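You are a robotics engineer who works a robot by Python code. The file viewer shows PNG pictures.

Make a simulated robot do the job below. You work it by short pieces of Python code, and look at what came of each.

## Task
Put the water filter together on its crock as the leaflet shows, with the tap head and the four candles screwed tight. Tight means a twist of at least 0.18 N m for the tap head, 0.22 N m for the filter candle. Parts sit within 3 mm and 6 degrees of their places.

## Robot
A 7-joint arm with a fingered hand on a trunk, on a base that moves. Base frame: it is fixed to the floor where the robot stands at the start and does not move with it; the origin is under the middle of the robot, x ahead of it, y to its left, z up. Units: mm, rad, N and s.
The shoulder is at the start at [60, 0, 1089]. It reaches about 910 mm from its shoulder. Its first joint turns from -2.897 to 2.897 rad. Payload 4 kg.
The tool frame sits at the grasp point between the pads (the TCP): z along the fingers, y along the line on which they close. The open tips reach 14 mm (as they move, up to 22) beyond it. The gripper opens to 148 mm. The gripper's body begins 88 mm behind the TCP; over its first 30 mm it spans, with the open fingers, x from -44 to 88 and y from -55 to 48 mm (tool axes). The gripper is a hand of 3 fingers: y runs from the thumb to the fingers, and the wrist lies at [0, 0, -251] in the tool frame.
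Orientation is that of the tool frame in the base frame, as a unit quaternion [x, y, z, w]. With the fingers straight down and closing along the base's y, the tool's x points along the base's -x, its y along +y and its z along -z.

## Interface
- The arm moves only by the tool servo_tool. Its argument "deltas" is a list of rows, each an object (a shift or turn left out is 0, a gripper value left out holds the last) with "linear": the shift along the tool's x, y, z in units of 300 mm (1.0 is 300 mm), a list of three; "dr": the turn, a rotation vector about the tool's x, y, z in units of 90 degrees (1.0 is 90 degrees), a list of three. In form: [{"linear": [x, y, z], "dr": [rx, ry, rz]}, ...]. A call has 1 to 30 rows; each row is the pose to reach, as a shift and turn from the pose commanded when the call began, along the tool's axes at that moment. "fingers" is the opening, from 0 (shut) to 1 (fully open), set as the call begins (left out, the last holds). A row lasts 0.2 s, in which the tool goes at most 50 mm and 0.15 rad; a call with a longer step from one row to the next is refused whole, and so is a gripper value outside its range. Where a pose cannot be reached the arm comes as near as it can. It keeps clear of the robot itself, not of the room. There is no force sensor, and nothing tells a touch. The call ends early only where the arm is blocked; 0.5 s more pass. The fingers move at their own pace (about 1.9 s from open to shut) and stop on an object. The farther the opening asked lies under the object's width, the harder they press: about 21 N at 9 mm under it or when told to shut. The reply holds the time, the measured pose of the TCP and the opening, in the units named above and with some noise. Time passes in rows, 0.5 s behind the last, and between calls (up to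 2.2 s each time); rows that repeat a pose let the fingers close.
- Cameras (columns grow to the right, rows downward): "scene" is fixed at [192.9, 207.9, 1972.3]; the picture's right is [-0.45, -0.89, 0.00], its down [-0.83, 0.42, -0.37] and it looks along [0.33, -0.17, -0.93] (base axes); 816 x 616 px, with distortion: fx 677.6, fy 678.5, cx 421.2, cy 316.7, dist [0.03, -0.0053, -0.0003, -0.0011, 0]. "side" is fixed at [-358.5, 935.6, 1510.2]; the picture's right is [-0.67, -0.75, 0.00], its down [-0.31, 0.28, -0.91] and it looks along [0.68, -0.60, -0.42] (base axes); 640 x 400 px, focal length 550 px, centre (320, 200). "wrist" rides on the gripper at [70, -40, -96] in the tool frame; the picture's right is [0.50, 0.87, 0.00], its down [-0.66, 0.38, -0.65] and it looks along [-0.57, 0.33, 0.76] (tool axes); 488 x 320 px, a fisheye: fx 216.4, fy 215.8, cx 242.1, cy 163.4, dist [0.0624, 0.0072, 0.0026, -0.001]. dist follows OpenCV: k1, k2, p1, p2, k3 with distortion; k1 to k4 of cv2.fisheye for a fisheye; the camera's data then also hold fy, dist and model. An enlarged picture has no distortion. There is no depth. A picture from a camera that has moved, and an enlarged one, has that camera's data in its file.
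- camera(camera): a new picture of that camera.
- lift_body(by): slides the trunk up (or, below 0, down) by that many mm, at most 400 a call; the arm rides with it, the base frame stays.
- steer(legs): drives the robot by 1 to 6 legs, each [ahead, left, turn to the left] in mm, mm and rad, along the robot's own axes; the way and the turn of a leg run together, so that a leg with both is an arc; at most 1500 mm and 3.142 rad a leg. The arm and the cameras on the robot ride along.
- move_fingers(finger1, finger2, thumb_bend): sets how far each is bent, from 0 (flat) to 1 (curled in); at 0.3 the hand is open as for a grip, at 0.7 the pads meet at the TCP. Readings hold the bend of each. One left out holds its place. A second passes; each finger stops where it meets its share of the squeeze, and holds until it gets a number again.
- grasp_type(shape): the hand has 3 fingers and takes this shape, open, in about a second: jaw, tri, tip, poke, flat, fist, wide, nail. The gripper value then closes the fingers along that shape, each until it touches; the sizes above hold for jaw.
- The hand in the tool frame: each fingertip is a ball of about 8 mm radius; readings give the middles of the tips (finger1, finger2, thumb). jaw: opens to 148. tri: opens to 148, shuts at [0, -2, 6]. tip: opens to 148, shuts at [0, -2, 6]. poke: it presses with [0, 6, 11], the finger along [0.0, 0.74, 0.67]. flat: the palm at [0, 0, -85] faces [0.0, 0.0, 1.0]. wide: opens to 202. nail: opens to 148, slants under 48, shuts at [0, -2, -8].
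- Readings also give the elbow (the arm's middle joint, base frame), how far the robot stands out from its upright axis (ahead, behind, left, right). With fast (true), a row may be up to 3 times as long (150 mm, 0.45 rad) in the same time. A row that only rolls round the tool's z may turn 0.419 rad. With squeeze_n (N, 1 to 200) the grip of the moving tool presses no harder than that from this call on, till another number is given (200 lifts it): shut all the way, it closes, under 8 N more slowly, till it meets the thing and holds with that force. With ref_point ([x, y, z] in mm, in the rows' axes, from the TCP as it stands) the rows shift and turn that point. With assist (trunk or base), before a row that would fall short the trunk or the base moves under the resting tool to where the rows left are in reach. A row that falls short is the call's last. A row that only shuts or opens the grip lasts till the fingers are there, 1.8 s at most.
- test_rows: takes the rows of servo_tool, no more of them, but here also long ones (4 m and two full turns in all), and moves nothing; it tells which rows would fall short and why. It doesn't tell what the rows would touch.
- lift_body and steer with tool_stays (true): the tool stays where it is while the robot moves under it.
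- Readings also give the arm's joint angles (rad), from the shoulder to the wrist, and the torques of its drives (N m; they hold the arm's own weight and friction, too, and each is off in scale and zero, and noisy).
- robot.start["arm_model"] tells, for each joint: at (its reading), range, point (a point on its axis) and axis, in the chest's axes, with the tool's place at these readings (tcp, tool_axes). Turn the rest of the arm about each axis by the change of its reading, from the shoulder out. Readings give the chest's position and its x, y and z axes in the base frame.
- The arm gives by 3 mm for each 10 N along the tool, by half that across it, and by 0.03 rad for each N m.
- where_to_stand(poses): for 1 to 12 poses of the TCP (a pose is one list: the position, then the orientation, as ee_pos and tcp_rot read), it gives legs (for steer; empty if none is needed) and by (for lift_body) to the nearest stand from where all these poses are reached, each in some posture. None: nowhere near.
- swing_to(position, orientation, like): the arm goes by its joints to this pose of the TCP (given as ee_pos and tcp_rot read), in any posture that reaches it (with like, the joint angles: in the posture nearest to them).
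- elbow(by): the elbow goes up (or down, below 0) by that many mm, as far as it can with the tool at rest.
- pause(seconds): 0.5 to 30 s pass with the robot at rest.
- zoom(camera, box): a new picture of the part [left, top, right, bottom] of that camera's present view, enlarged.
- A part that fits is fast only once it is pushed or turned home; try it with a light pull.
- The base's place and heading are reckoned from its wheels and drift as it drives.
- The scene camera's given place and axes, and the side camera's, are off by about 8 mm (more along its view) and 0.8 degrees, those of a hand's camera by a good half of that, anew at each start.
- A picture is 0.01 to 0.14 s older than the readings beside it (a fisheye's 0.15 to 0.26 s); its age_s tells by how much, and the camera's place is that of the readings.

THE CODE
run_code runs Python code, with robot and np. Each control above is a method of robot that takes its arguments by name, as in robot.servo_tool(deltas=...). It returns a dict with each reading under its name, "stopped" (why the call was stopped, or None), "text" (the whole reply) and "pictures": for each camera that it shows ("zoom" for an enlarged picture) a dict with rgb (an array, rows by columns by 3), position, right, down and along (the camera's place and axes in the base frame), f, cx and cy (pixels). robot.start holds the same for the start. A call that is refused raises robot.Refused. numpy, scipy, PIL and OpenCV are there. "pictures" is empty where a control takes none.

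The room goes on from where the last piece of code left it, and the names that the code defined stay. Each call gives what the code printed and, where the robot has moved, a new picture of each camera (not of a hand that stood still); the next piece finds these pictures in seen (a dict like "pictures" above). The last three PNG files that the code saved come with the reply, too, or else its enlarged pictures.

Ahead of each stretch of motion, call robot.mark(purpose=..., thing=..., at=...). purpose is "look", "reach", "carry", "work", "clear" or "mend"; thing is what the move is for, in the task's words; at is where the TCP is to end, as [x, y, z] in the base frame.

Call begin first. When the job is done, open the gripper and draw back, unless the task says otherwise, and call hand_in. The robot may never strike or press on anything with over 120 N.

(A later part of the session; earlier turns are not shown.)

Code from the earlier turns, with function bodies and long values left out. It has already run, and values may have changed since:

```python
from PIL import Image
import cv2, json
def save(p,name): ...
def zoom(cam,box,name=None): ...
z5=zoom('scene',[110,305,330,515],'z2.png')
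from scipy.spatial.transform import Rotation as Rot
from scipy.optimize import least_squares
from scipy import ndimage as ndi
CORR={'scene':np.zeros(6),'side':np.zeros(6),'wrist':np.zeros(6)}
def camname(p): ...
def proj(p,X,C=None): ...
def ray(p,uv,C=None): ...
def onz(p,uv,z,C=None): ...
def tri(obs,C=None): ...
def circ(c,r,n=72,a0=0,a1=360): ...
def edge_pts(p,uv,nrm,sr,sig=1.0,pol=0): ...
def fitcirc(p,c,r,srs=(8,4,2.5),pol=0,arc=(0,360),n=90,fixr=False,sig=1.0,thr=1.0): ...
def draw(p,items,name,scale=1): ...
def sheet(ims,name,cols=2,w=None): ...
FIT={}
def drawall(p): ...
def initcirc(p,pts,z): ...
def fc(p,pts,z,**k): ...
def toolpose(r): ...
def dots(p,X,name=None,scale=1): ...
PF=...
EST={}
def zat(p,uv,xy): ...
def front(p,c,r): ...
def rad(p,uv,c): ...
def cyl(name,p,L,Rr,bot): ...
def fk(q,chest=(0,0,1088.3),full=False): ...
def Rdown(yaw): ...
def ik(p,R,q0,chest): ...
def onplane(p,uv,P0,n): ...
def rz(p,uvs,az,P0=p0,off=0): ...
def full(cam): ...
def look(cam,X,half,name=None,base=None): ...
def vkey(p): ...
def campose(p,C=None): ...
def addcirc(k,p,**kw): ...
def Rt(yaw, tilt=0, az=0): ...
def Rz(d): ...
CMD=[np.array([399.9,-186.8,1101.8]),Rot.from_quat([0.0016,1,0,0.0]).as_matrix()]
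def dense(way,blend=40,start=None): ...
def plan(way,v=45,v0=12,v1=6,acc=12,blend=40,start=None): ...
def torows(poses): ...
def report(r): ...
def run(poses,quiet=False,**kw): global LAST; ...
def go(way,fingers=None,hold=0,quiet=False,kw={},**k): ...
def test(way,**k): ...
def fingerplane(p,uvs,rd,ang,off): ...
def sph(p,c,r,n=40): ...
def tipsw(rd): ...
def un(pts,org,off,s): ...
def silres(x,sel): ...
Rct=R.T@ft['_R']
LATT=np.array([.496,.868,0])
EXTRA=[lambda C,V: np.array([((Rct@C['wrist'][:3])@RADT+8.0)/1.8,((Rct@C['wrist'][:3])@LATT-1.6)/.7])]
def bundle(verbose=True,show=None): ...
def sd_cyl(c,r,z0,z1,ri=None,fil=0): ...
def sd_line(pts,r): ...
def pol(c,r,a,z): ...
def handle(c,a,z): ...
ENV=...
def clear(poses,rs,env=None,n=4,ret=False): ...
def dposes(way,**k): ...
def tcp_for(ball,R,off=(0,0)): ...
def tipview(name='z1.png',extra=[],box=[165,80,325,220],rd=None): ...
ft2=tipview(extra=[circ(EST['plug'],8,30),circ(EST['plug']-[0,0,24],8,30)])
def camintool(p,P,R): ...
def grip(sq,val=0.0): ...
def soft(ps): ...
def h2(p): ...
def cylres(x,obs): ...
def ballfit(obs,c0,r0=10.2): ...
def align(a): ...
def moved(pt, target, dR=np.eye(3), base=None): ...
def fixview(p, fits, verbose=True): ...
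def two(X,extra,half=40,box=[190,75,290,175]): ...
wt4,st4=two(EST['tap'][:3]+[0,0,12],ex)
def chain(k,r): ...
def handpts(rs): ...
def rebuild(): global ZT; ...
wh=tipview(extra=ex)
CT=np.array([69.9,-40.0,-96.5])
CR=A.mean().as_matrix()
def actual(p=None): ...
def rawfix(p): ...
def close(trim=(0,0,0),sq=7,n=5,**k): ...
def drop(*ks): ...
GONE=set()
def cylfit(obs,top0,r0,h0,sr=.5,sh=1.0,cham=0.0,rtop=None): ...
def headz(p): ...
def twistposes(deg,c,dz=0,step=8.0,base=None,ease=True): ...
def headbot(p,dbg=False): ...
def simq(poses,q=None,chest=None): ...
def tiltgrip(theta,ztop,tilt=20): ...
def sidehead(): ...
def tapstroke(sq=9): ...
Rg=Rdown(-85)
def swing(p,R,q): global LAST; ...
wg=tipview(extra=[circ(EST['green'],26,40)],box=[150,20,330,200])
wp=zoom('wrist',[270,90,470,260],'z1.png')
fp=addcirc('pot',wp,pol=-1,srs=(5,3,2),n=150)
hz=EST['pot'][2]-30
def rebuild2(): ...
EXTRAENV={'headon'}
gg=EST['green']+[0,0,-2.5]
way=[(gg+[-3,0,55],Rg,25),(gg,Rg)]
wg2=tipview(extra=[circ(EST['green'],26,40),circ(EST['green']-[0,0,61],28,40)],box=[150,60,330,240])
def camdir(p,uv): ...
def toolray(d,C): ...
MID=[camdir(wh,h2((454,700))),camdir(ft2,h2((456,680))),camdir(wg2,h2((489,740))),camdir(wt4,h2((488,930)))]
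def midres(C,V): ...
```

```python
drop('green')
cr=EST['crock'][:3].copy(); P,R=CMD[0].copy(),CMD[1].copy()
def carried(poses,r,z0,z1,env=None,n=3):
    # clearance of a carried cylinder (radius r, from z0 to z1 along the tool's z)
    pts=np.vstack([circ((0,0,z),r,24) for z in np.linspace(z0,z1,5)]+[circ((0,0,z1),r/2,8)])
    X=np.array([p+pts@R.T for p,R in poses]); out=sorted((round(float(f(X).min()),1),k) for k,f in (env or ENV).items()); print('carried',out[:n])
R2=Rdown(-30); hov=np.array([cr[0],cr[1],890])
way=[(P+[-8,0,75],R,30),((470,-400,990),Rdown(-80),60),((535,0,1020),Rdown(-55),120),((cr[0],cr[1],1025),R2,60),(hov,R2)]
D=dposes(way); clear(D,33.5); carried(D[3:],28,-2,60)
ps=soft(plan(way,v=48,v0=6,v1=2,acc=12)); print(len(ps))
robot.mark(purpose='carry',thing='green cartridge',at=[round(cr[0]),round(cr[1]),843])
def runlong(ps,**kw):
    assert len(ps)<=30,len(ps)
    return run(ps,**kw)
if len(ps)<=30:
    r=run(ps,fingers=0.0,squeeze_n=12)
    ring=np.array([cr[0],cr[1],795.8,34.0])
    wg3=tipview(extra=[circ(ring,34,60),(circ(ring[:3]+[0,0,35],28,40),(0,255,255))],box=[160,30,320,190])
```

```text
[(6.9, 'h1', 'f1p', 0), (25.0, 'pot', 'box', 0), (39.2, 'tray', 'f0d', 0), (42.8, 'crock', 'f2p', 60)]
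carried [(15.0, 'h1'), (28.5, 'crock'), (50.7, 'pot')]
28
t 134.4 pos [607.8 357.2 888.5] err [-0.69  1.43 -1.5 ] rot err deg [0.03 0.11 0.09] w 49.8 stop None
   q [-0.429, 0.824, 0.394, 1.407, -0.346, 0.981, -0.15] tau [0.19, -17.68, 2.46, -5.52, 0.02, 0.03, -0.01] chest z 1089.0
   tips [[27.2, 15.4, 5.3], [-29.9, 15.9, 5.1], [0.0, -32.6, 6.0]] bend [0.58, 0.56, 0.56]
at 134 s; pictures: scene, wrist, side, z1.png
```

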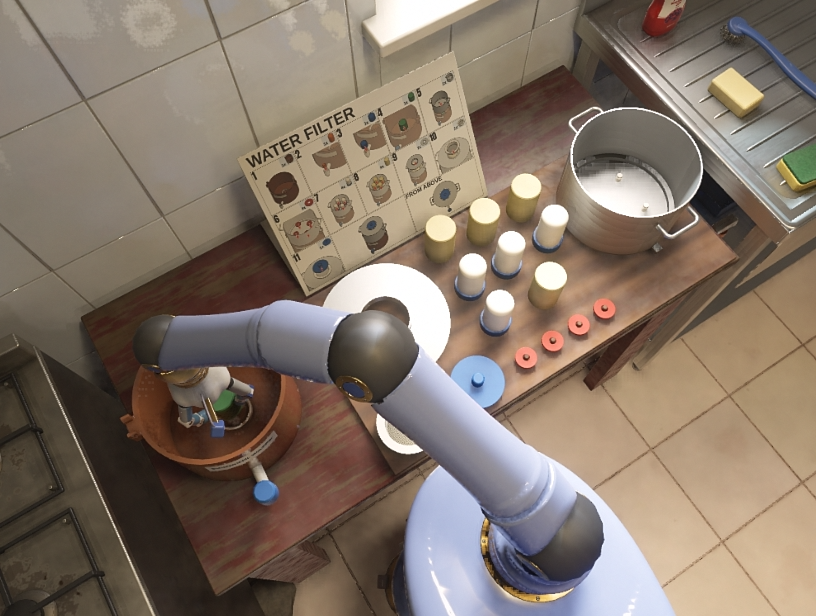

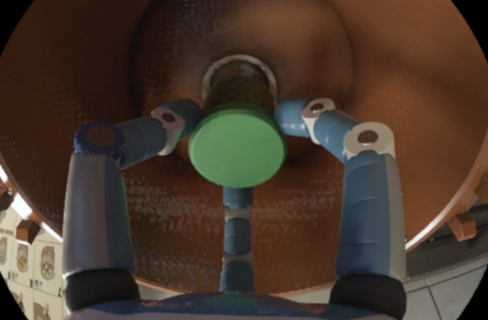

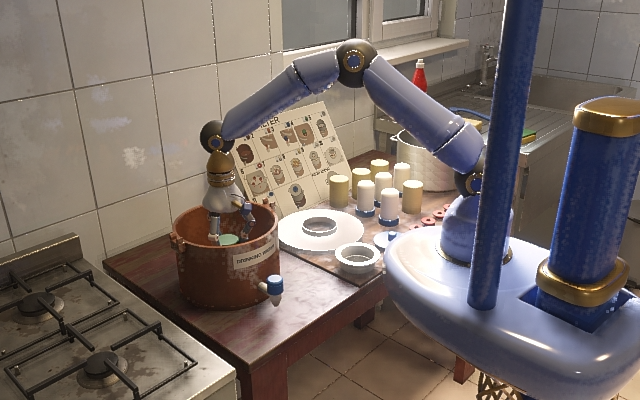

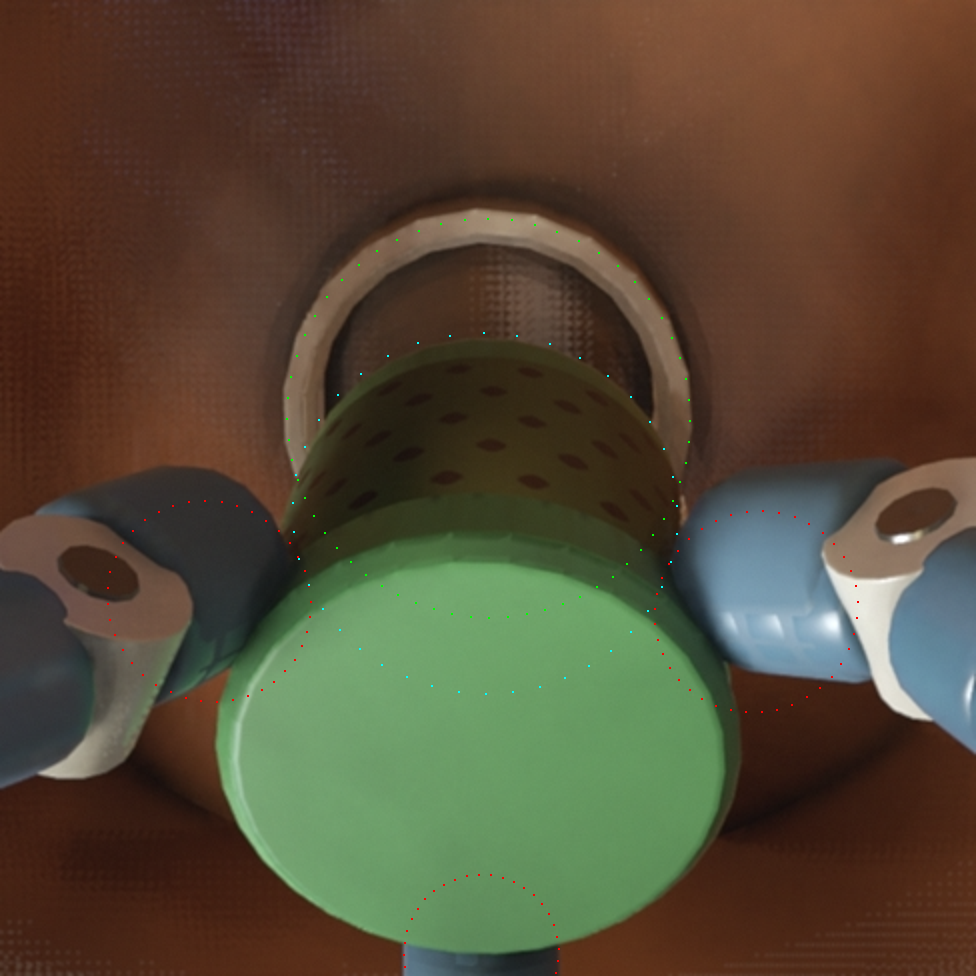

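```python
fr_=fitcirc(wg3,ring[:3],34.3,srs=(6,3,2),pol=-1,arc=(90,270),n=60); print('ring',fr_['c'],fr_['r'],fr_['frac'])
sg=look('side',(cr[0],cr[1],900),60); scg=look('scene',(cr[0],cr[1],850),70)
exg=[circ(ring,34,60),(circ((cr[0],cr[1],830),28,40),(0,255,255)),(circ((cr[0],cr[1],891),26,40),(0,255,255))]
draw(sg,exg,'z1.png',2); draw(scg,exg,'z2.png',1)
wfl=zoom('wrist',[0,165,100,265]); wfr=zoom('wrist',[388,165,488,265])
sheet([draw(p,[circ(cr,117.9,200),circ(cr,110.8,200)],None) for p in (wfl,wfr)],'z3.png')
```

```text
ring [607.55 355.42 795.8 ] 34.302624921428496 1.0
at 134 s; pictures: z1.png, z2.png, z3.png
```

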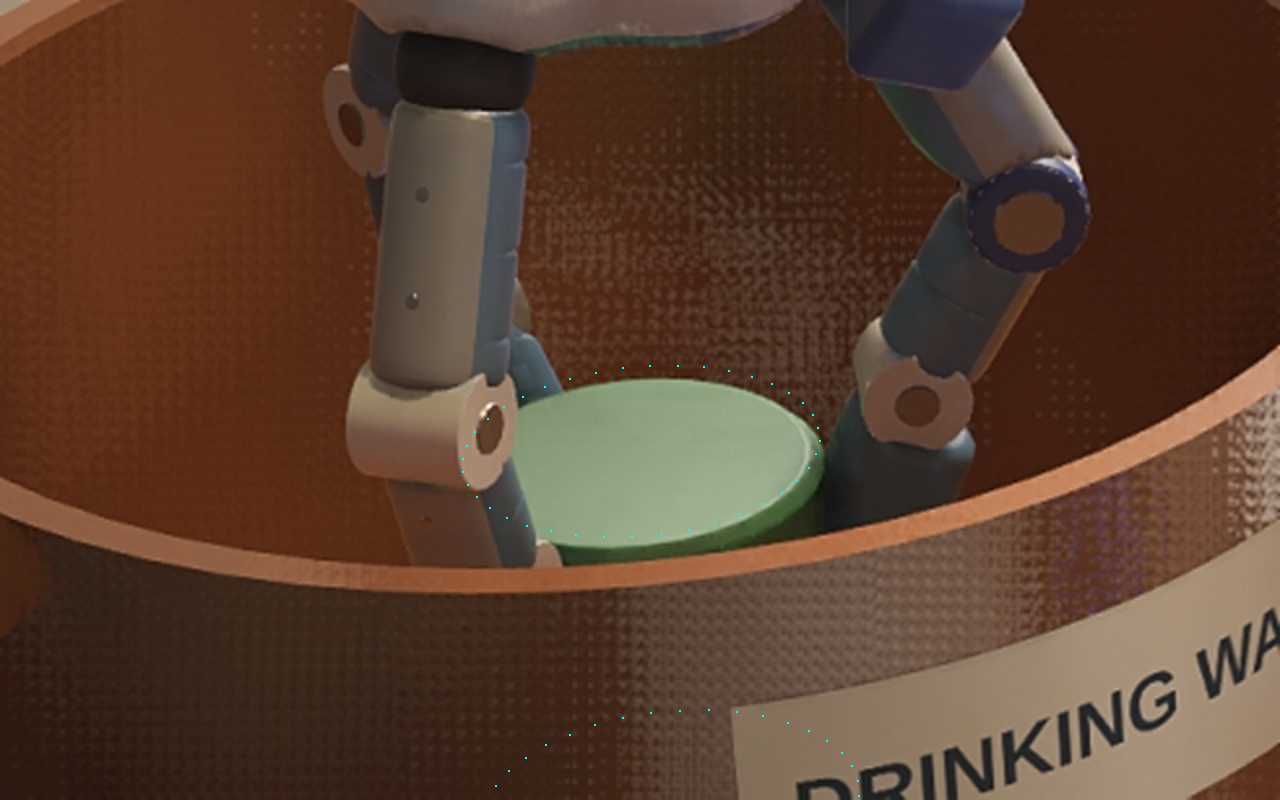

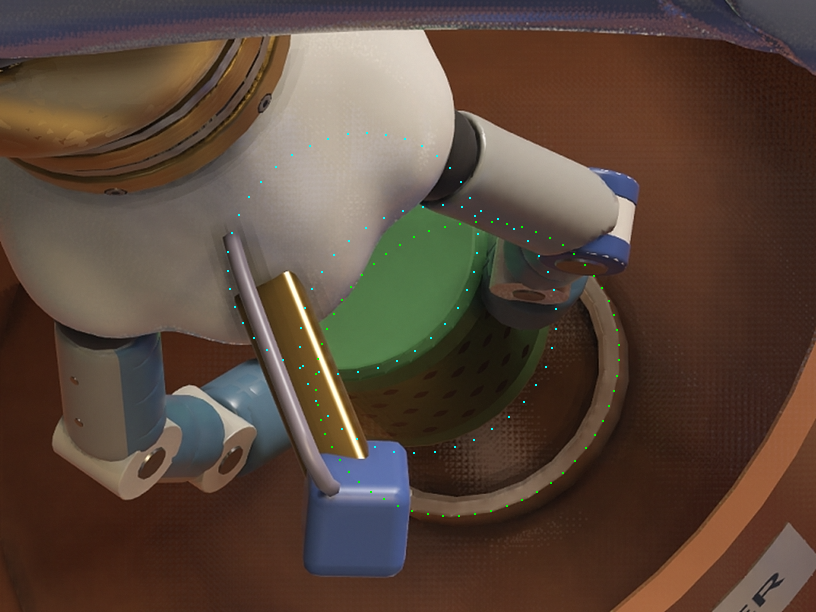

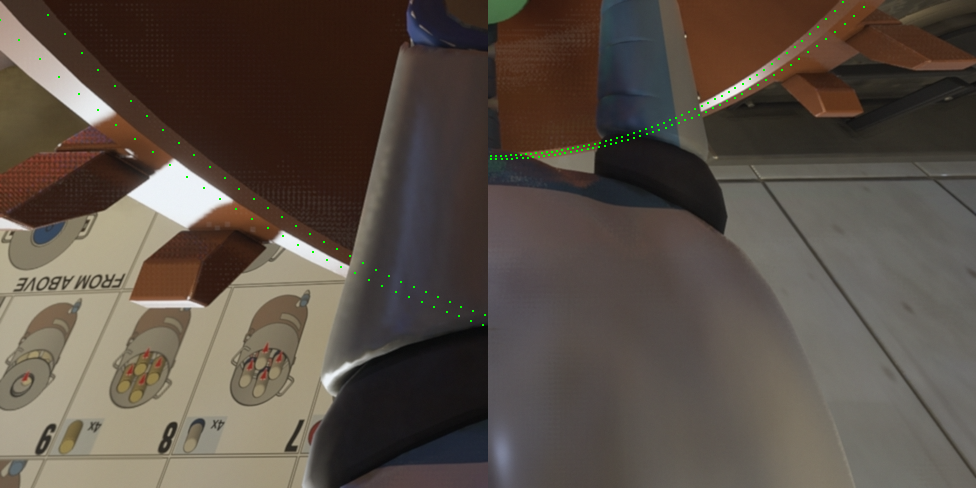

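```python
obs=[(wg3,'rim',[(237,735),(300,620),(400,570),(490,561),(600,582),(690,655),(724,745),(480,951),(300,888),(670,878)]),(wg3,'side',[(216,735),(741,735)]),(wg3,'bot',[(330,405),(400,355),(490,340),(580,360),(650,415)]),
(sg,'rim',[(560,392),(670,378),(770,398),(810,450),(770,505),(680,537),(580,548)]),(sg,'side',[(826,465)])]
top,bot,a=cylfit(obs,(cr[0],cr[1],890),28,61,cham=.7,rtop=26); print('bottom - ring',bot-fr_['c'])
```

```text
top [609.59 356.44 888.94] tilt deg [1.17 0.29] r,h [27.87 60.25 26.25] rms 0.27
bottom - ring [ 0.81  0.72 32.91]
at 134 s; pictures: none, as the robot has not moved
```

```python
dR=align(a*.6+np.array([0,0,.4])); c0=fr_['c']
t1=moved(bot,c0+[0,0,12],dR); t2=moved(bot,[c0[0],c0[1],782.5],dR)
r=run(soft(plan([(*t1,5),t2],v=10,v0=5,v1=1.5,acc=3)))
wg4=tipview(extra=[circ(ring,34,60),(circ((c0[0],c0[1],843.8),26,40),(0,255,255))],box=[160,50,320,210])
scg=look('scene',(cr[0],cr[1],820),70); draw(scg,[circ(ring,34,60),(circ((c0[0],c0[1],843.8),26,40),(0,255,255))],'z2.png')
```

```text
t 136.1 pos [607.4 355.3 846.1] err [0.47 0.44 2.31] rot err deg [0.06 0.28 0.23] w 49.8 stop None
   q [-0.443, 0.883, 0.367, 1.44, -0.372, 0.878, -0.127] tau [-0.23, -13.89, 1.42, -4.18, -0.17, -0.14, 0.02] chest z 1089.1
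   tips [[28.3, 14.6, 5.0], [-29.9, 17.6, 6.1], [0.0, -32.6, 6.0]] bend [0.58, 0.56, 0.56]
at 136 s; pictures: scene, wrist, side, z1.png, z2.png
```

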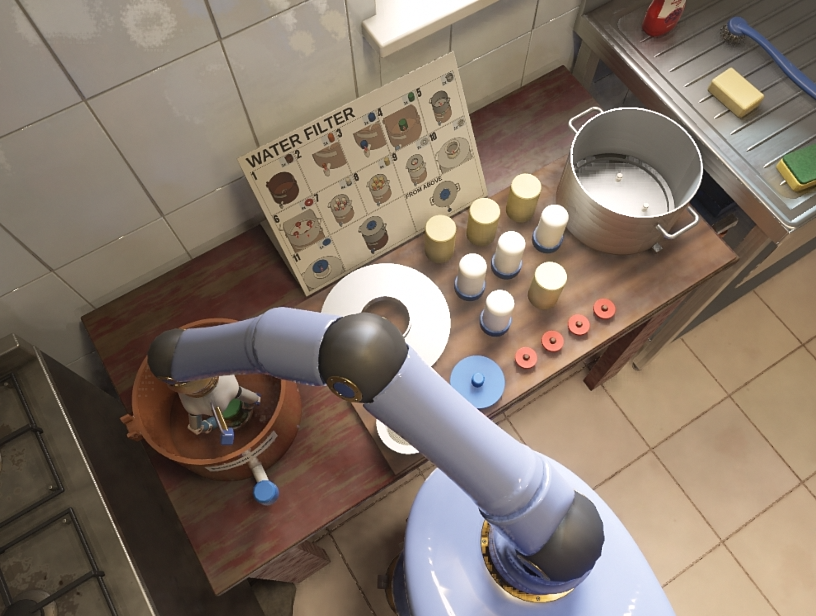

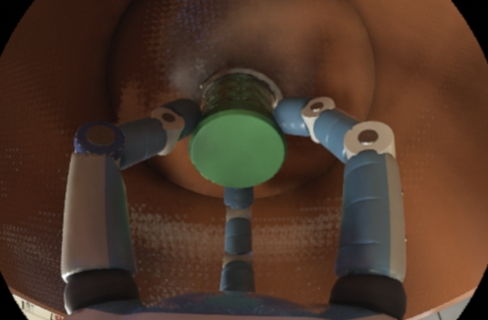

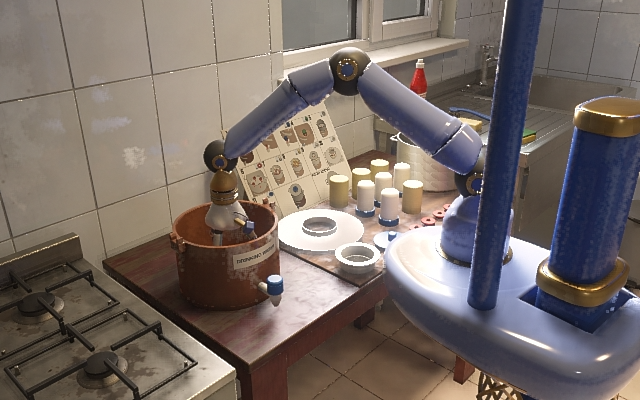

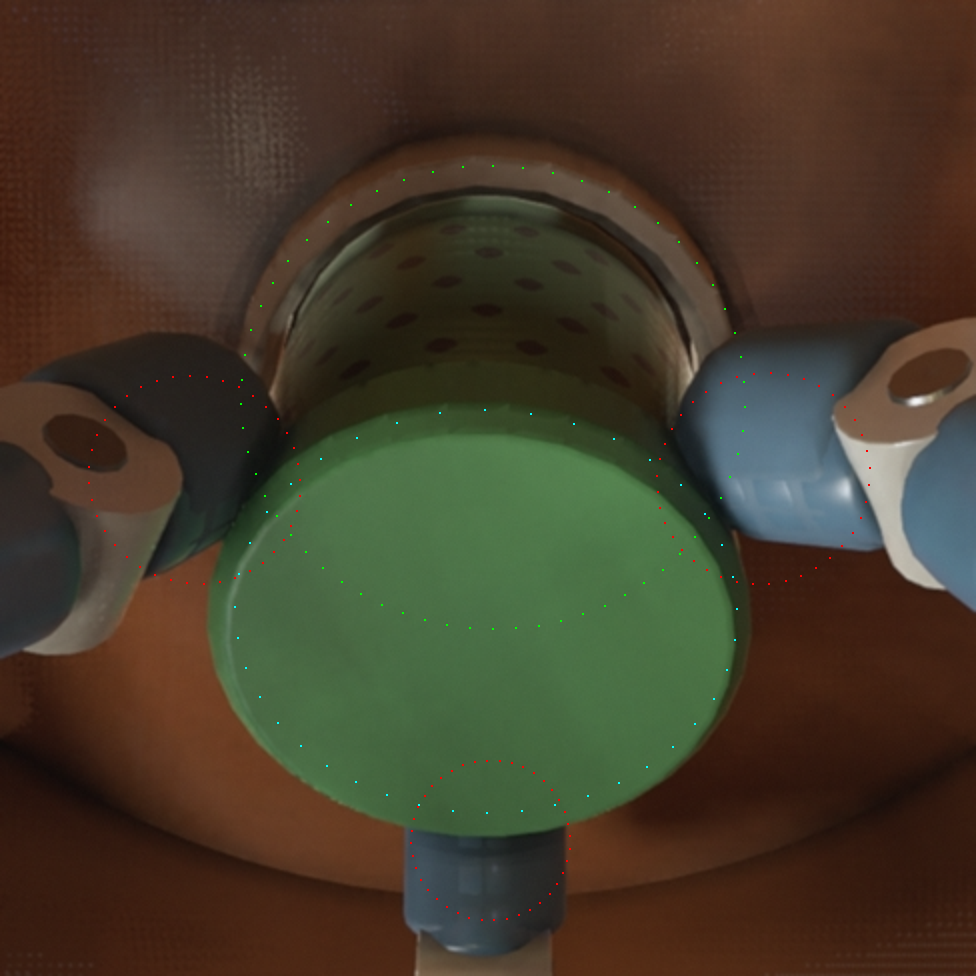

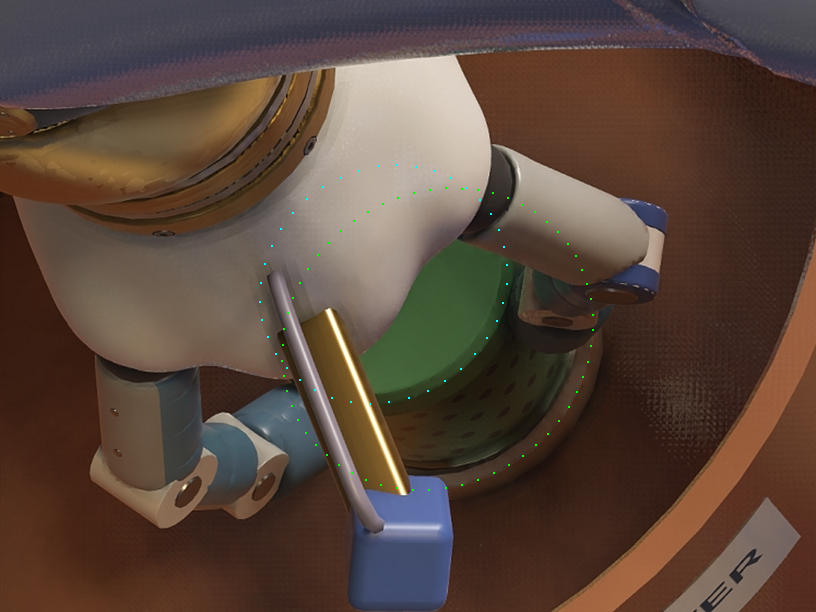

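```python
for uv in [(100,793),(250,862),(400,890),(600,890),(800,848),(950,770)]:
    print([round(np.hypot(*(onz(wg4,h2(uv),z)-c0)[:2]),1) for z in (781,783,785,787)])
print('green top',fc(wg4,h2([(230,620),(733,635),(485,433),(485,833)]),845.5,srs=(2,))['r'],initcirc(wg4,h2([(230,620),(733,635),(485,433),(485,833)]),845.5))
# forks and chamber
zf1=look('scene',(612,228,940),25); zf2=look('scene',(603,483,940),25); sf=look('side',(603,483,940),28)
sheet([Image.fromarray(p['rgb']) for p in (zf1,zf2,sf)],'z1.png',cols=2)
zp=look('scene',EST['pot'][:3]-[0,0,60],135); zp2=look('scene',(585,-470,800),50)
sheet([Image.fromarray(p['rgb']) for p in (zp,zp2)],'z2.png',cols=2)
```

```text
[np.float64(114.6), np.float64(112.4), np.float64(110.3), np.float64(108.2)]
[np.float64(116.7), np.float64(114.4), np.float64(112.1), np.float64(109.8)]
[np.float64(115.9), np.float64(113.6), np.float64(111.2), np.float64(108.8)]
[np.float64(116.3), np.float64(113.9), np.float64(111.6), np.float64(109.2)]
[np.float64(118.5), np.float64(116.2), np.float64(114.0), np.float64(111.7)]
[np.float64(117.3), np.float64(115.2), np.float64(113.2), np.float64(111.1)]
green top 26.27442886010469 (array([609.1 , 354.92, 845.5 ]), 26.09091965001853)
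at 136 s; pictures: z1.png, z2.png
```

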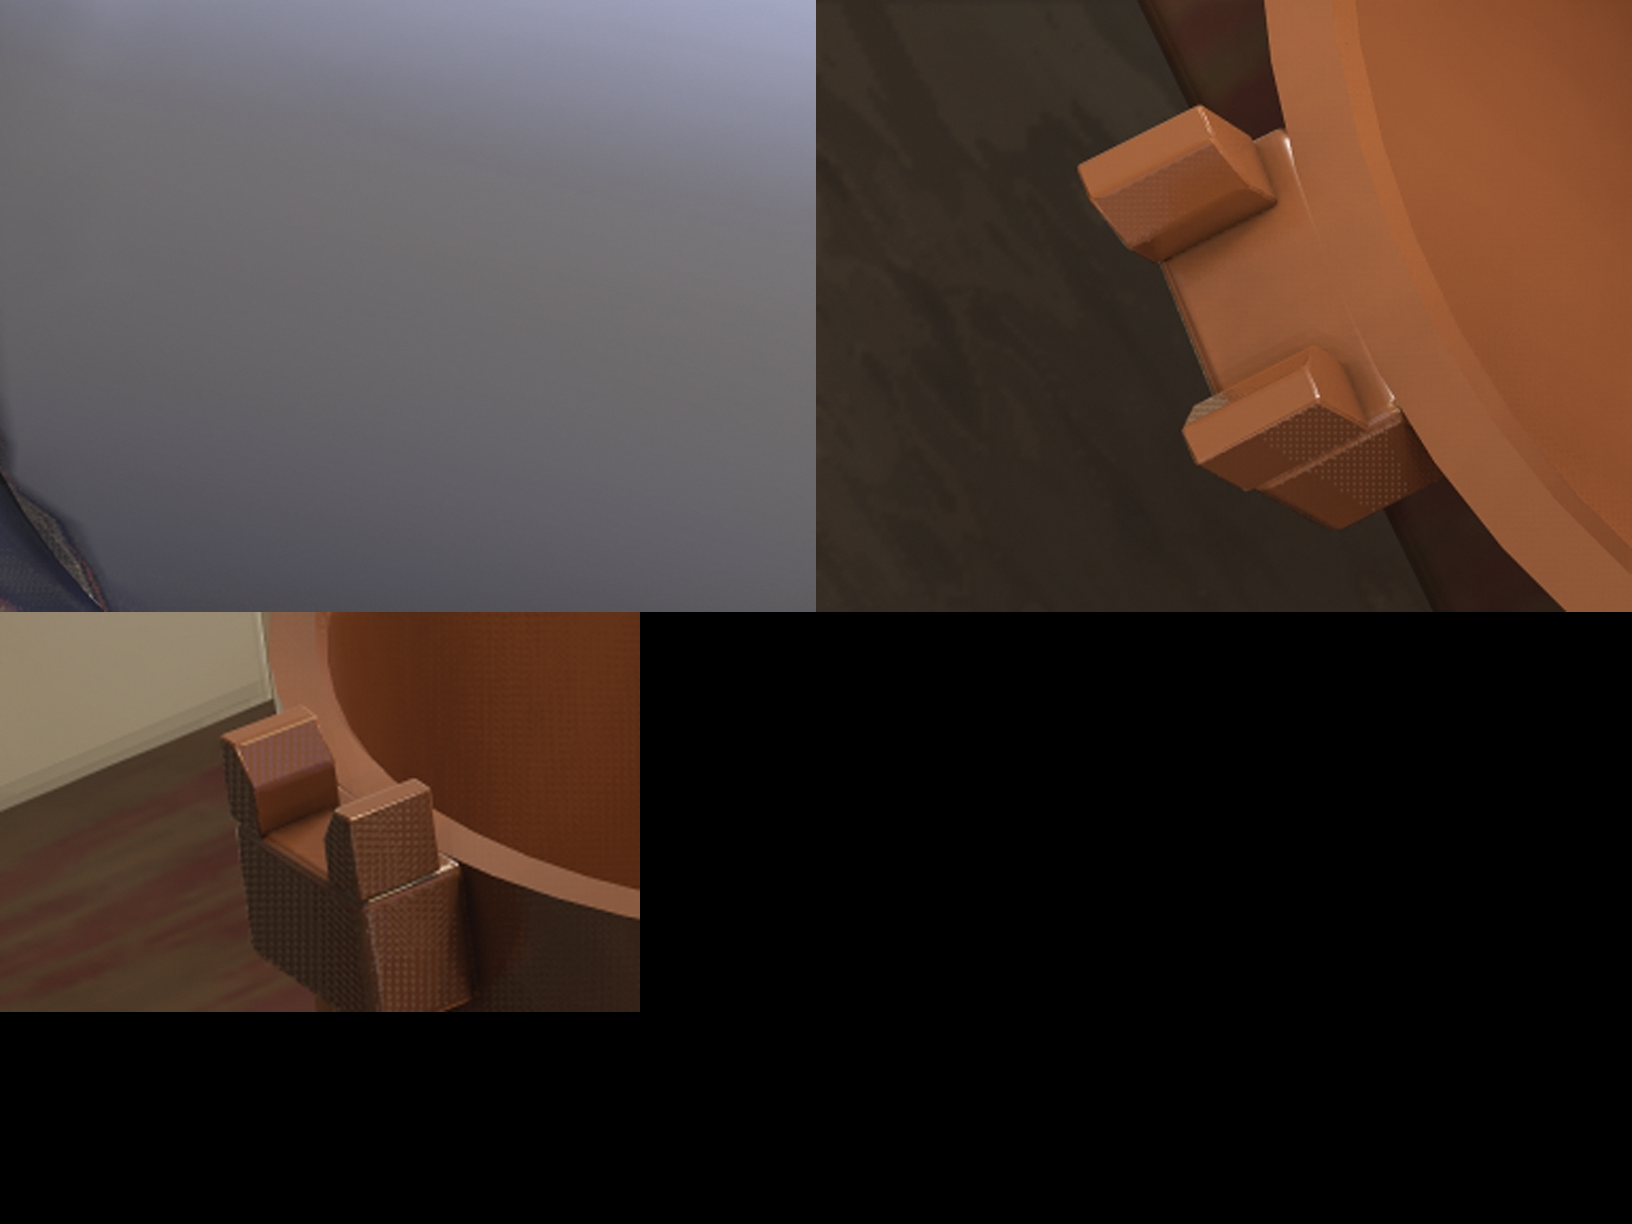

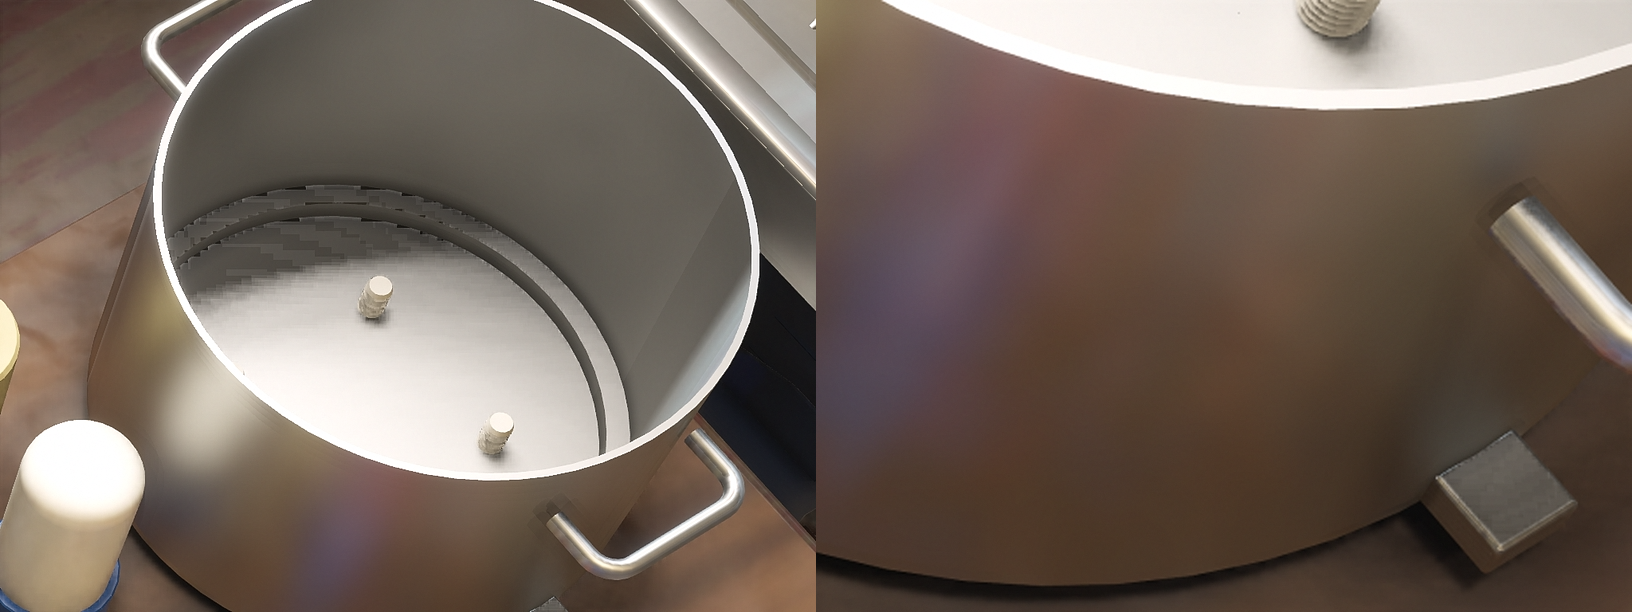

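```python
f1c=onz(z5,np.array([(597,135)]),934.6)[0]
fk_=onz(zf2,np.array([(1276-816,203),(1163-816,261),(1365-816,425),(1250-816,490)]),934.6); print(fk_)
slot=onz(zf2,np.array([(1276-816,203),(1163-816,261),(1221-816,395)]),934.6)
fm=fk_.mean(0); print('fork',fm,np.hypot(*(fm-cr)[:2]))
outer=onz(zf2,np.array([(1200-816,105),(1078-816,166),(1319-816,402),(1197-816,464)]),947); print(outer, np.degrees(np.arctan2(*(outer.mean(0)-EST['crock'][:3])[1::-1])))
print('fork top z',tri([(zf2,(1319-816,402)),(sf,(431,788-612))]),tri([(zf2,(1197-816,464)),(sf,(349,819-612))]))
o2=onz(z5,np.array([(586,95),(562,105),(612,151),(588,163)]),947); print(o2,np.degrees(np.arctan2(*(o2.mean(0)-outer.mean(0))[1::-1])))
lug=onz(zp2,np.array([(1437-816,478),(1513-816,431),(1576-816,504),(1500-816,553)]),802.5); print('lug',lug,np.degrees(np.arctan2(*(lug.mean(0)-EST['pot'][:3])[1::-1])))
st_=onz(zp,np.array([(379,286),(502,422)]),808); print('studs',st_,[ (np.hypot(*(s_-EST['pot'][:3])[:2]).round(1),np.degrees(np.arctan2(*(s_-EST['pot'][:3])[1::-1])).round(1)) for s_ in st_])
pot=EST['pot'][:3].copy(); AZ=135
Rp=Rt(AZ-270,3,AZ)
gpot=pol(pot,114.8,AZ,pot[2]-80)-Rp@np.array([0,-2,10.])
ENV['green_in']=sd_cyl(c0,28,785,845.5); EXTRAENV.add('green_in')
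P,R=CMD[0].copy(),CMD[1].copy()
way=[(P+[0,0,140],R,45),((560,50,1000),Rdown(-70),120),(gpot+[0,10,140],Rp,45),(gpot+[0,0,60],Rp,10),(gpot,Rp)]
D=dposes(way); clear(D[2:],39,n=6)
ps=soft(plan(way,v=48,v0=6,v1=2,acc=12)); print(len(ps),gpot); Q=simq(ps); print(Q[-1])
```

```text
[[612.41 476.25 934.6 ]
 [611.81 488.01 934.6 ]
 [587.06 475.31 934.6 ]
 [585.93 487.36 934.6 ]]
fork [599.3  481.73 934.6 ] 126.29998949167677
[[620.15 476.55 947.  ]
 [619.63 489.08 947.  ]
 [586.48 475.28 947.  ]
 [585.95 487.7  947.  ]] 92.46262943009118
fork top z (array([586.23, 475.08, 947.46]), [0.1, 0.1]) (array([585.78, 487.59, 947.45]), [0.0, 0.0])
[[630.17 222.89 947.  ]
 [630.65 236.74 947.  ]
 [594.01 222.7  947.  ]
 [593.51 236.83 947.  ]] -87.95004587395505
lug [[ 545.46 -481.35  802.5 ]
 [ 546.99 -496.23  802.5 ]
 [ 532.3  -497.64  802.5 ]
 [ 530.54 -482.61  802.5 ]] -174.39047880308127
studs [[ 707.35 -511.55  808.  ]
 [ 625.83 -520.75  808.  ]] [(np.float64(55.3), np.float64(-38.5)), (np.float64(58.0), np.float64(-131.3))]
[(1.8, 'h1', 'f1p', 58), (3.7, 'pot', 'f0p', 58), (16.2, 'green_in', 'f0d', 0), (33.2, 'crock', 'f2d', 10), (37.2, 'c3', 'f0d', 58), (57.6, 'tray', 'f2d', 58)]
26 [ 583.96 -397.02  864.53]
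q min [-0.44  0.2  -0.19  1.27 -0.37  0.89 -0.23] 
q max [ 0.69  0.88  0.42  2.    0.17  1.13 -0.09  0.  ] 
max step [0.08 0.11 0.06 0.16 0.05 0.09 0.04]
[ 0.69  0.88 -0.17  1.33  0.17  0.89 -0.11  0.  ]
at 136 s; pictures: none, as the robot has not moved
```

```python
robot.mark(purpose='clear',thing='green cartridge',at=[607,355,985])
r=run([(P+[0,0,1.5],R)],fingers=63/148,quiet=True)
robot.mark(purpose='reach',thing='steel upper chamber',at=gpot.round().tolist())
ps=soft(plan(way,v=48,v0=8,v1=2,acc=12))
r=run(ps)
wpot=tipview(extra=[circ(EST['pot'],118,400),circ(EST['pot'],114.8,400)],box=[110,60,370,320])
zg=look('scene',(cr[0],cr[1],815),70); draw(zg,[circ(ring,34,60),(circ((c0[0],c0[1],845.5),26,40),(0,255,255))],'z2.png')
```

```text
t 142.2 pos [ 586.6 -395.6  865.2] err [2.64 1.42 0.67] rot err deg [ 0.08  0.16 -0.08] w 63.0 stop None
   q [0.696, 0.874, -0.154, 1.335, 0.148, 0.892, -0.101] tau [0.13, -17.87, -0.63, -5.28, 0.02, -0.08, -0.01] chest z 1088.9
   tips [[33.8, 20.4, 6.3], [-35.3, 20.3, 5.9], [-0.5, -39.1, 5.9]] bend [0.53, 0.53, 0.53]
at 142 s; pictures: scene, wrist, side, z1.png, z2.png
```

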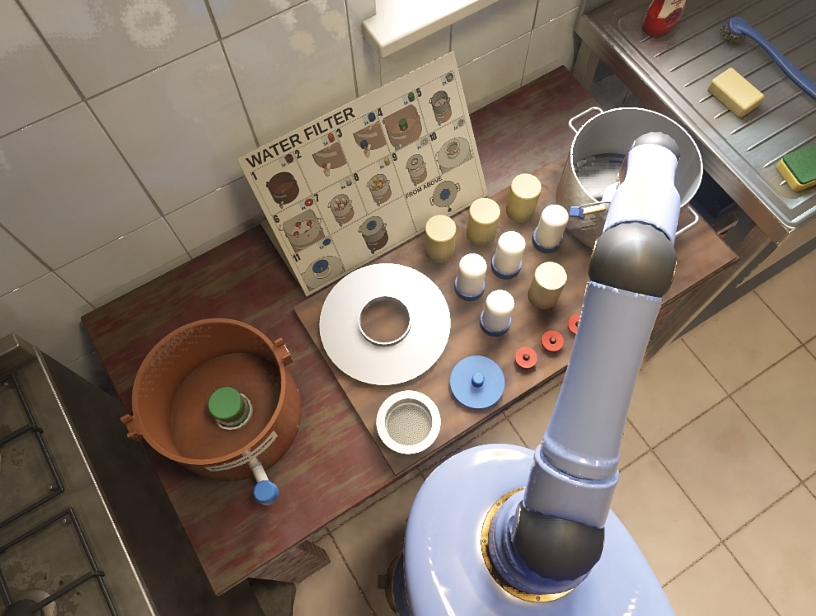

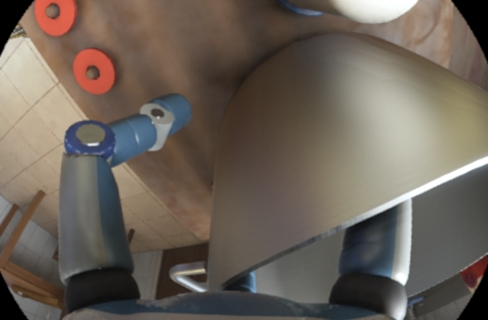

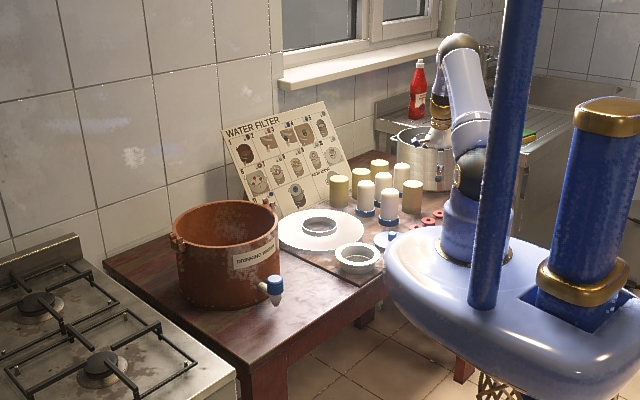

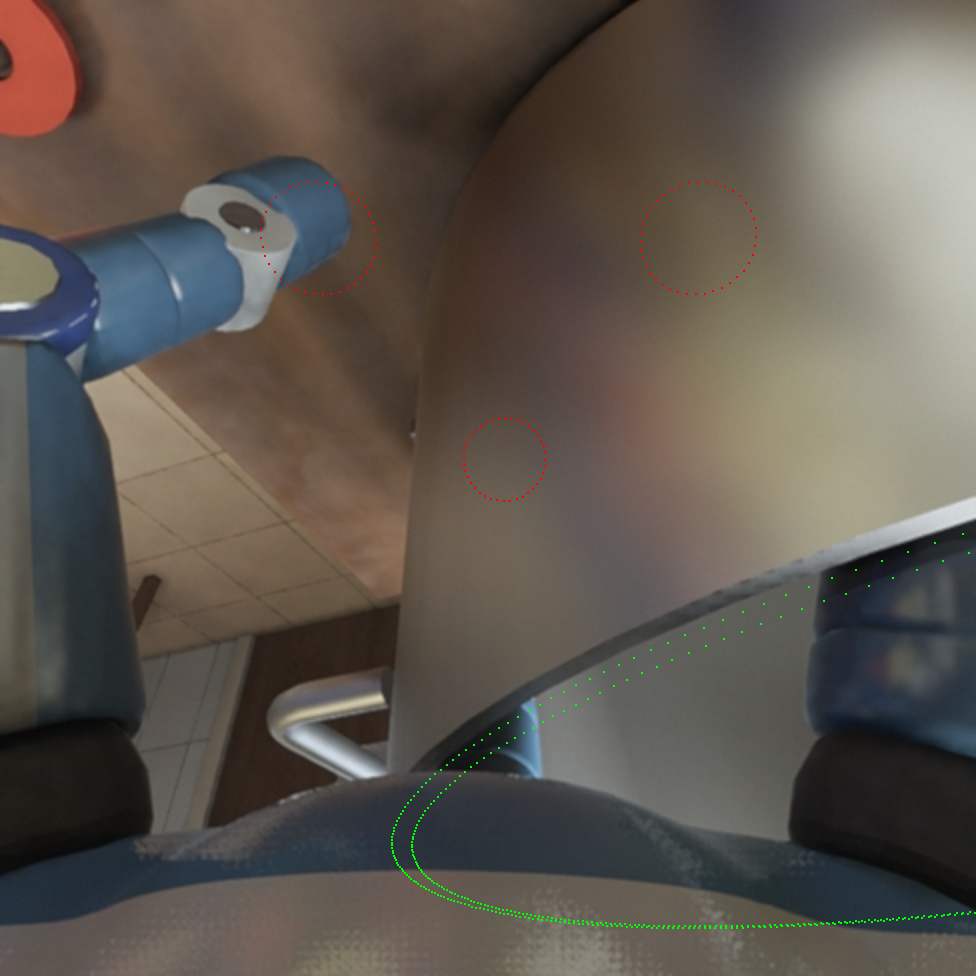

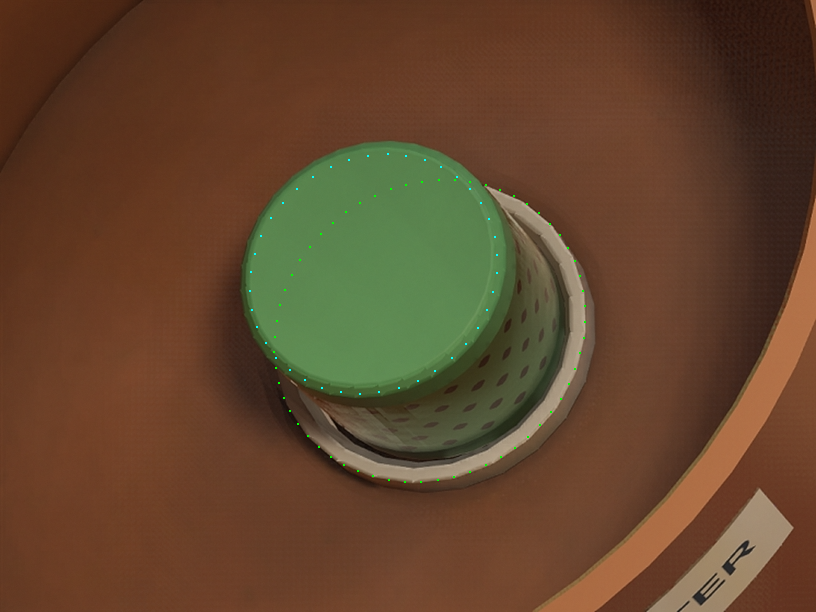

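```python
r=grip(200)
zp3=look('scene',EST['pot'][:3]-[0,0,40],150); sp3=look('side',EST['pot'][:3]-[0,0,60],130)
exr=[circ(EST['pot'],118,100)]
draw(zp3,exr,'z1.png'); draw(sp3,exr,'z2.png',2)
```

```text
t 144.7 pos [ 584.2 -397.8  864.8] err [ 0.24 -0.78  0.27] rot err deg [-0.13  0.07  0.02] w 1.7 stop None
   q [0.698, 0.876, -0.154, 1.333, 0.15, 0.892, -0.103] tau [-0.09, -16.56, -0.54, -5.04, 0.0, 0.27, 0.01] chest z 1088.9
   tips [[8.0, 4.4, 7.3], [-6.1, 4.6, 7.0], [-0.1, -12.3, 5.2]] bend [0.69, 0.7, 0.68]
at 145 s; pictures: scene, wrist, side, z1.png, z2.png
```

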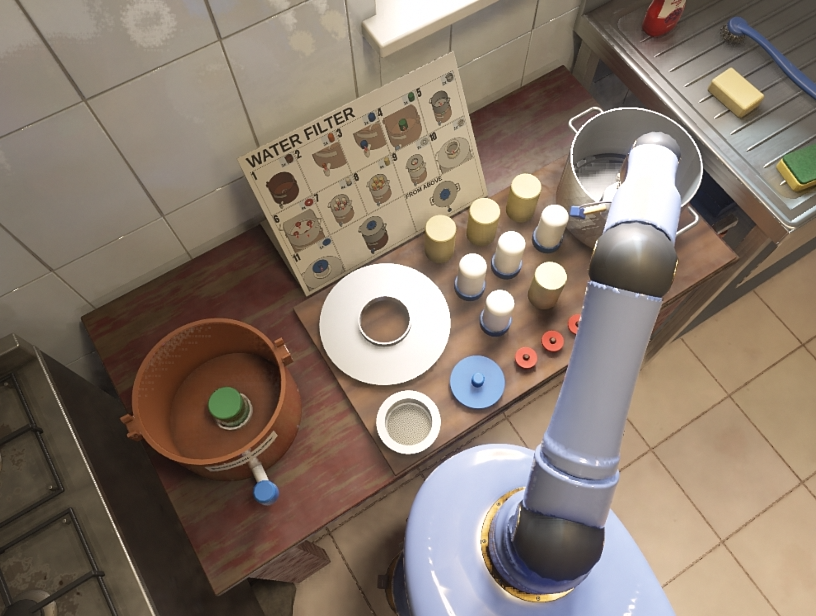

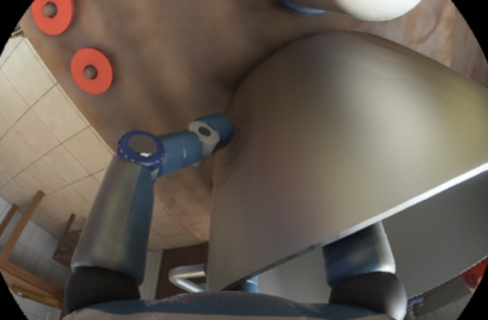

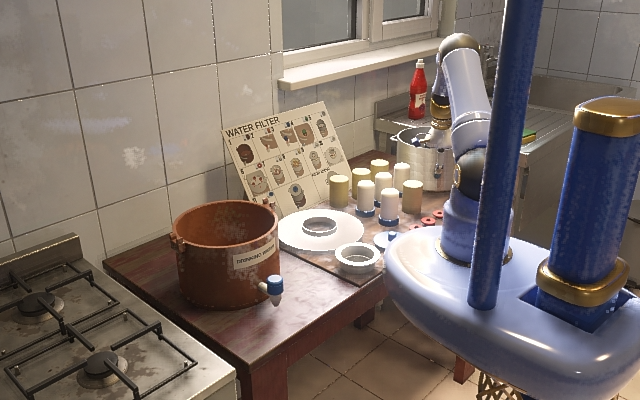

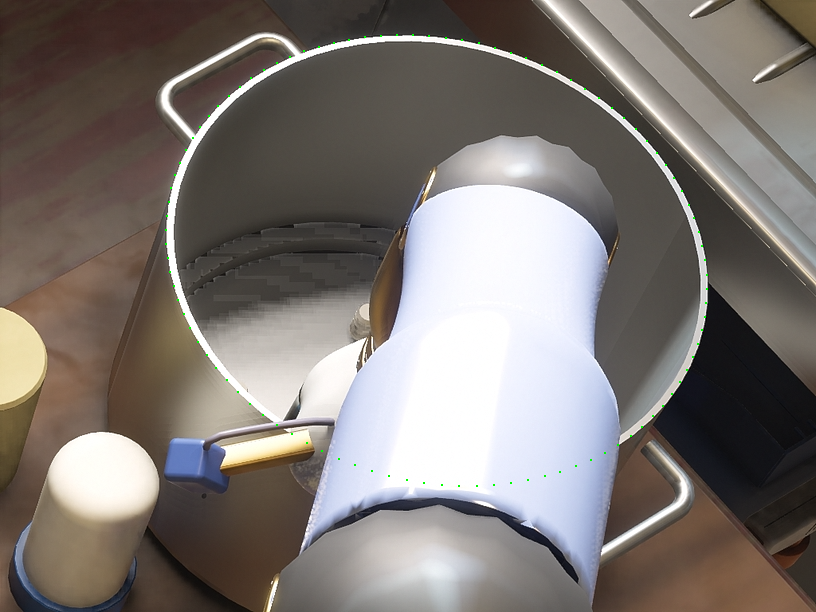

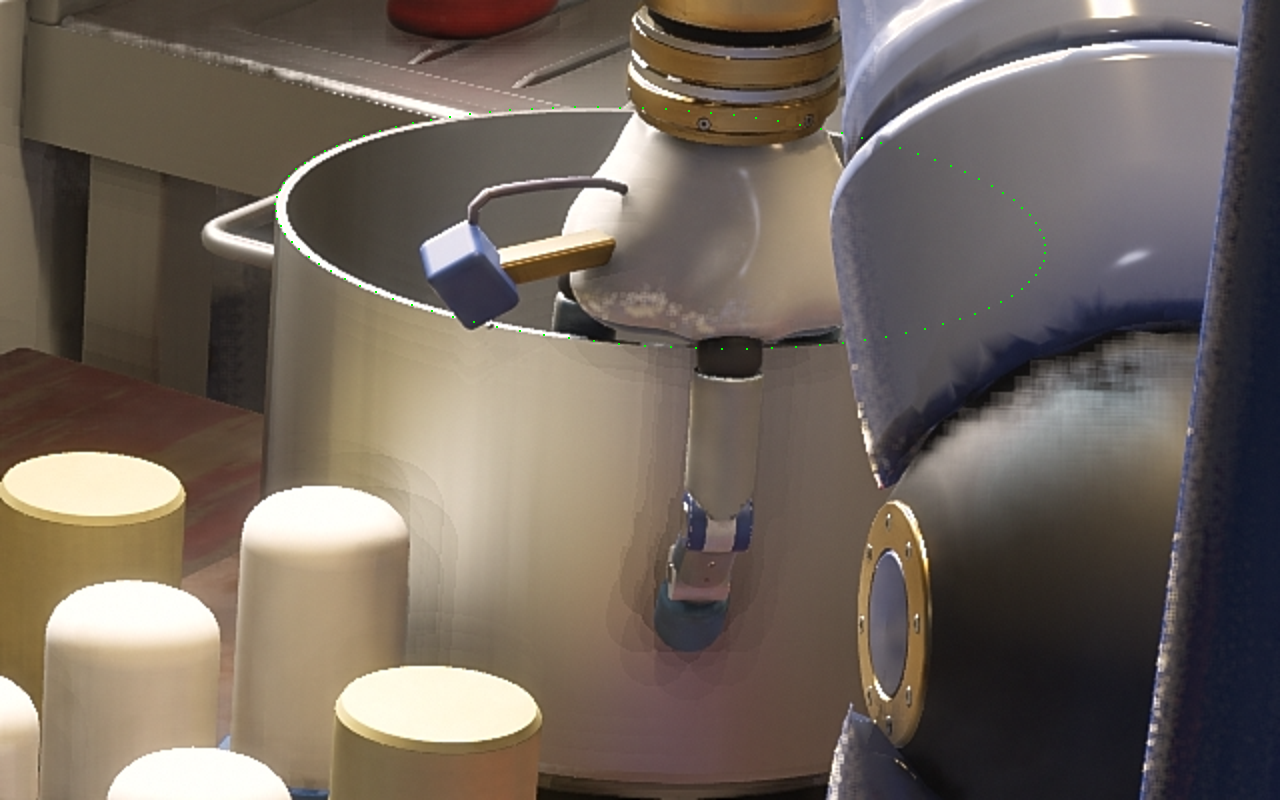

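```python
def circ3(c,n,r,N=120):
    n=n/np.linalg.norm(n); u=np.cross([0,1,0],n); u/=np.linalg.norm(u); v=np.cross(n,u); t=np.linspace(0,2*np.pi,N,endpoint=False)
    return c+r*(np.outer(np.cos(t),u)+np.outer(np.sin(t),v))
def ridge_pts(p,uv,nr,sr,minc=25):
    g=cv2.GaussianBlur(p['rgb'].astype(np.float32).mean(2),(0,0),.8); H,W=g.shape; t=np.arange(-sr-5,sr+5.01,.25); out=[]
    for u,n in zip(uv,nr):
        Q=u+np.outer(t,n)
        if Q.min()<1 or Q[:,0].max()>W-2 or Q[:,1].max()>H-2: continue
        v=ndi.map_coordinates(g,[Q[:,1],Q[:,0]],order=1); s=ndi.gaussian_filter1d(v,5)
        sc=s[20:-20]-np.maximum(s[:-40],s[40:]); j=np.argmax(sc)
        if sc[j]>minc:
            w=np.clip(v[j:j+41]-max(v[j],v[j+40]),0,None); out.append(u+n*(t[j:j+41]@w/w.sum()))
    return np.array(out).reshape(-1,2)
def fitrim(pics,c,n,r=116.4,srs=(25,8,3)):
    x=np.r_[c,n[0]/n[2],n[1]/n[2]]
    for sr in srs:
        E=[]
        for p in pics:
            P=circ3(x[:3],np.array([x[3],x[4],1]),r); uv=proj(p,P); tg=np.roll(uv,-1,0)-np.roll(uv,1,0); nr=np.c_[tg[:,1],-tg[:,0]]; nr/=np.linalg.norm(nr,axis=1)[:,None]
            E.append(ridge_pts(p,uv,nr,sr))
        def f(x):
            R=[]
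            for p,e in zip(pics,E):
                if not len(e): continue
                uv=proj(p,circ3(x[:3],np.array([x[3],x[4],1]),r,720)); j=np.argmin(((e[:,None]-uv[None])**2).sum(2),1)
                tg=uv[(j+1)%720]-uv[j-1]; tg/=np.linalg.norm(tg,axis=1)[:,None]; d=e-uv[j]; R.append(d[:,0]*tg[:,1]-d[:,1]*tg[:,0])
            return np.concatenate(R)
        s=least_squares(f,x,loss='cauchy',f_scale=max(.5,sr/6),x_scale=[1,1,1,.01,.01]); x=s.x
    n=np.array([x[3],x[4],1]); n/=np.linalg.norm(n)
    print('rim',x[:3],'lean deg x,y',np.degrees(x[3:]),'inliers',int((np.abs(s.fun)<1).sum()),[len(e) for e in E])
    return x[:3],n
fitrim([zp3,sp3],EST['pot'][:3],np.array([0,0,1.]),srs=(6,3))
drop('pot','h1','h2')
robot.mark(purpose='carry',thing='steel upper chamber',at=[522,277,1005])
P,R=CMD[0].copy(),CMD[1].copy(); pinch=P+R@np.array([0,-3,10.])
dR=Rt(0,4,AZ)@Rdown(0).T
t1=moved(pinch,pinch+[0,0,4],dR); t2=moved(pinch,pinch+[0,0,25],dR)
r=run(soft(plan([(*t1,3),t2],v=8,v0=4,v1=2,acc=3)))
def potpics(c,half=150):
    return [look('scene',c-[0,0,40],half),look('side',c-[0,0,60],half-20)]
pp_=potpics(EST['pot'][:3]+[0,0,25]); c,n=fitrim(pp_,EST['pot'][:3]+[0,0,22],np.array([0,0,1.]))
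draw(pp_[0],[circ3(c,n,116.4)],'z1.png'); draw(pp_[1],[circ3(c,n,116.4)],'z2.png',2)
```

```text
rim [ 664.16 -477.23  934.31] lean deg x,y [0.1  0.03] inliers 137 [92, 49]
t 146.9 pos [ 582.4 -396.2  889.6] err [-1.06  0.31 -0.07] rot err deg [ 0.4   0.08 -0.13] w 2.2 stop None
   q [0.696, 0.787, -0.152, 1.422, 0.154, 0.826, -0.112] tau [-0.35, -20.99, -0.99, -8.18, 0.12, -0.84, -0.04] chest z 1088.9
   tips [[6.0, 1.9, 4.6], [-4.6, 2.7, 4.2], [0.5, -11.6, 6.7]] bend [0.71, 0.71, 0.68]
rim [ 663.52 -476.02  958.43] lean deg x,y [ 0.15 -0.55] inliers 131 [90, 48]
at 147 s; pictures: scene, wrist, side, z1.png, z2.png
```

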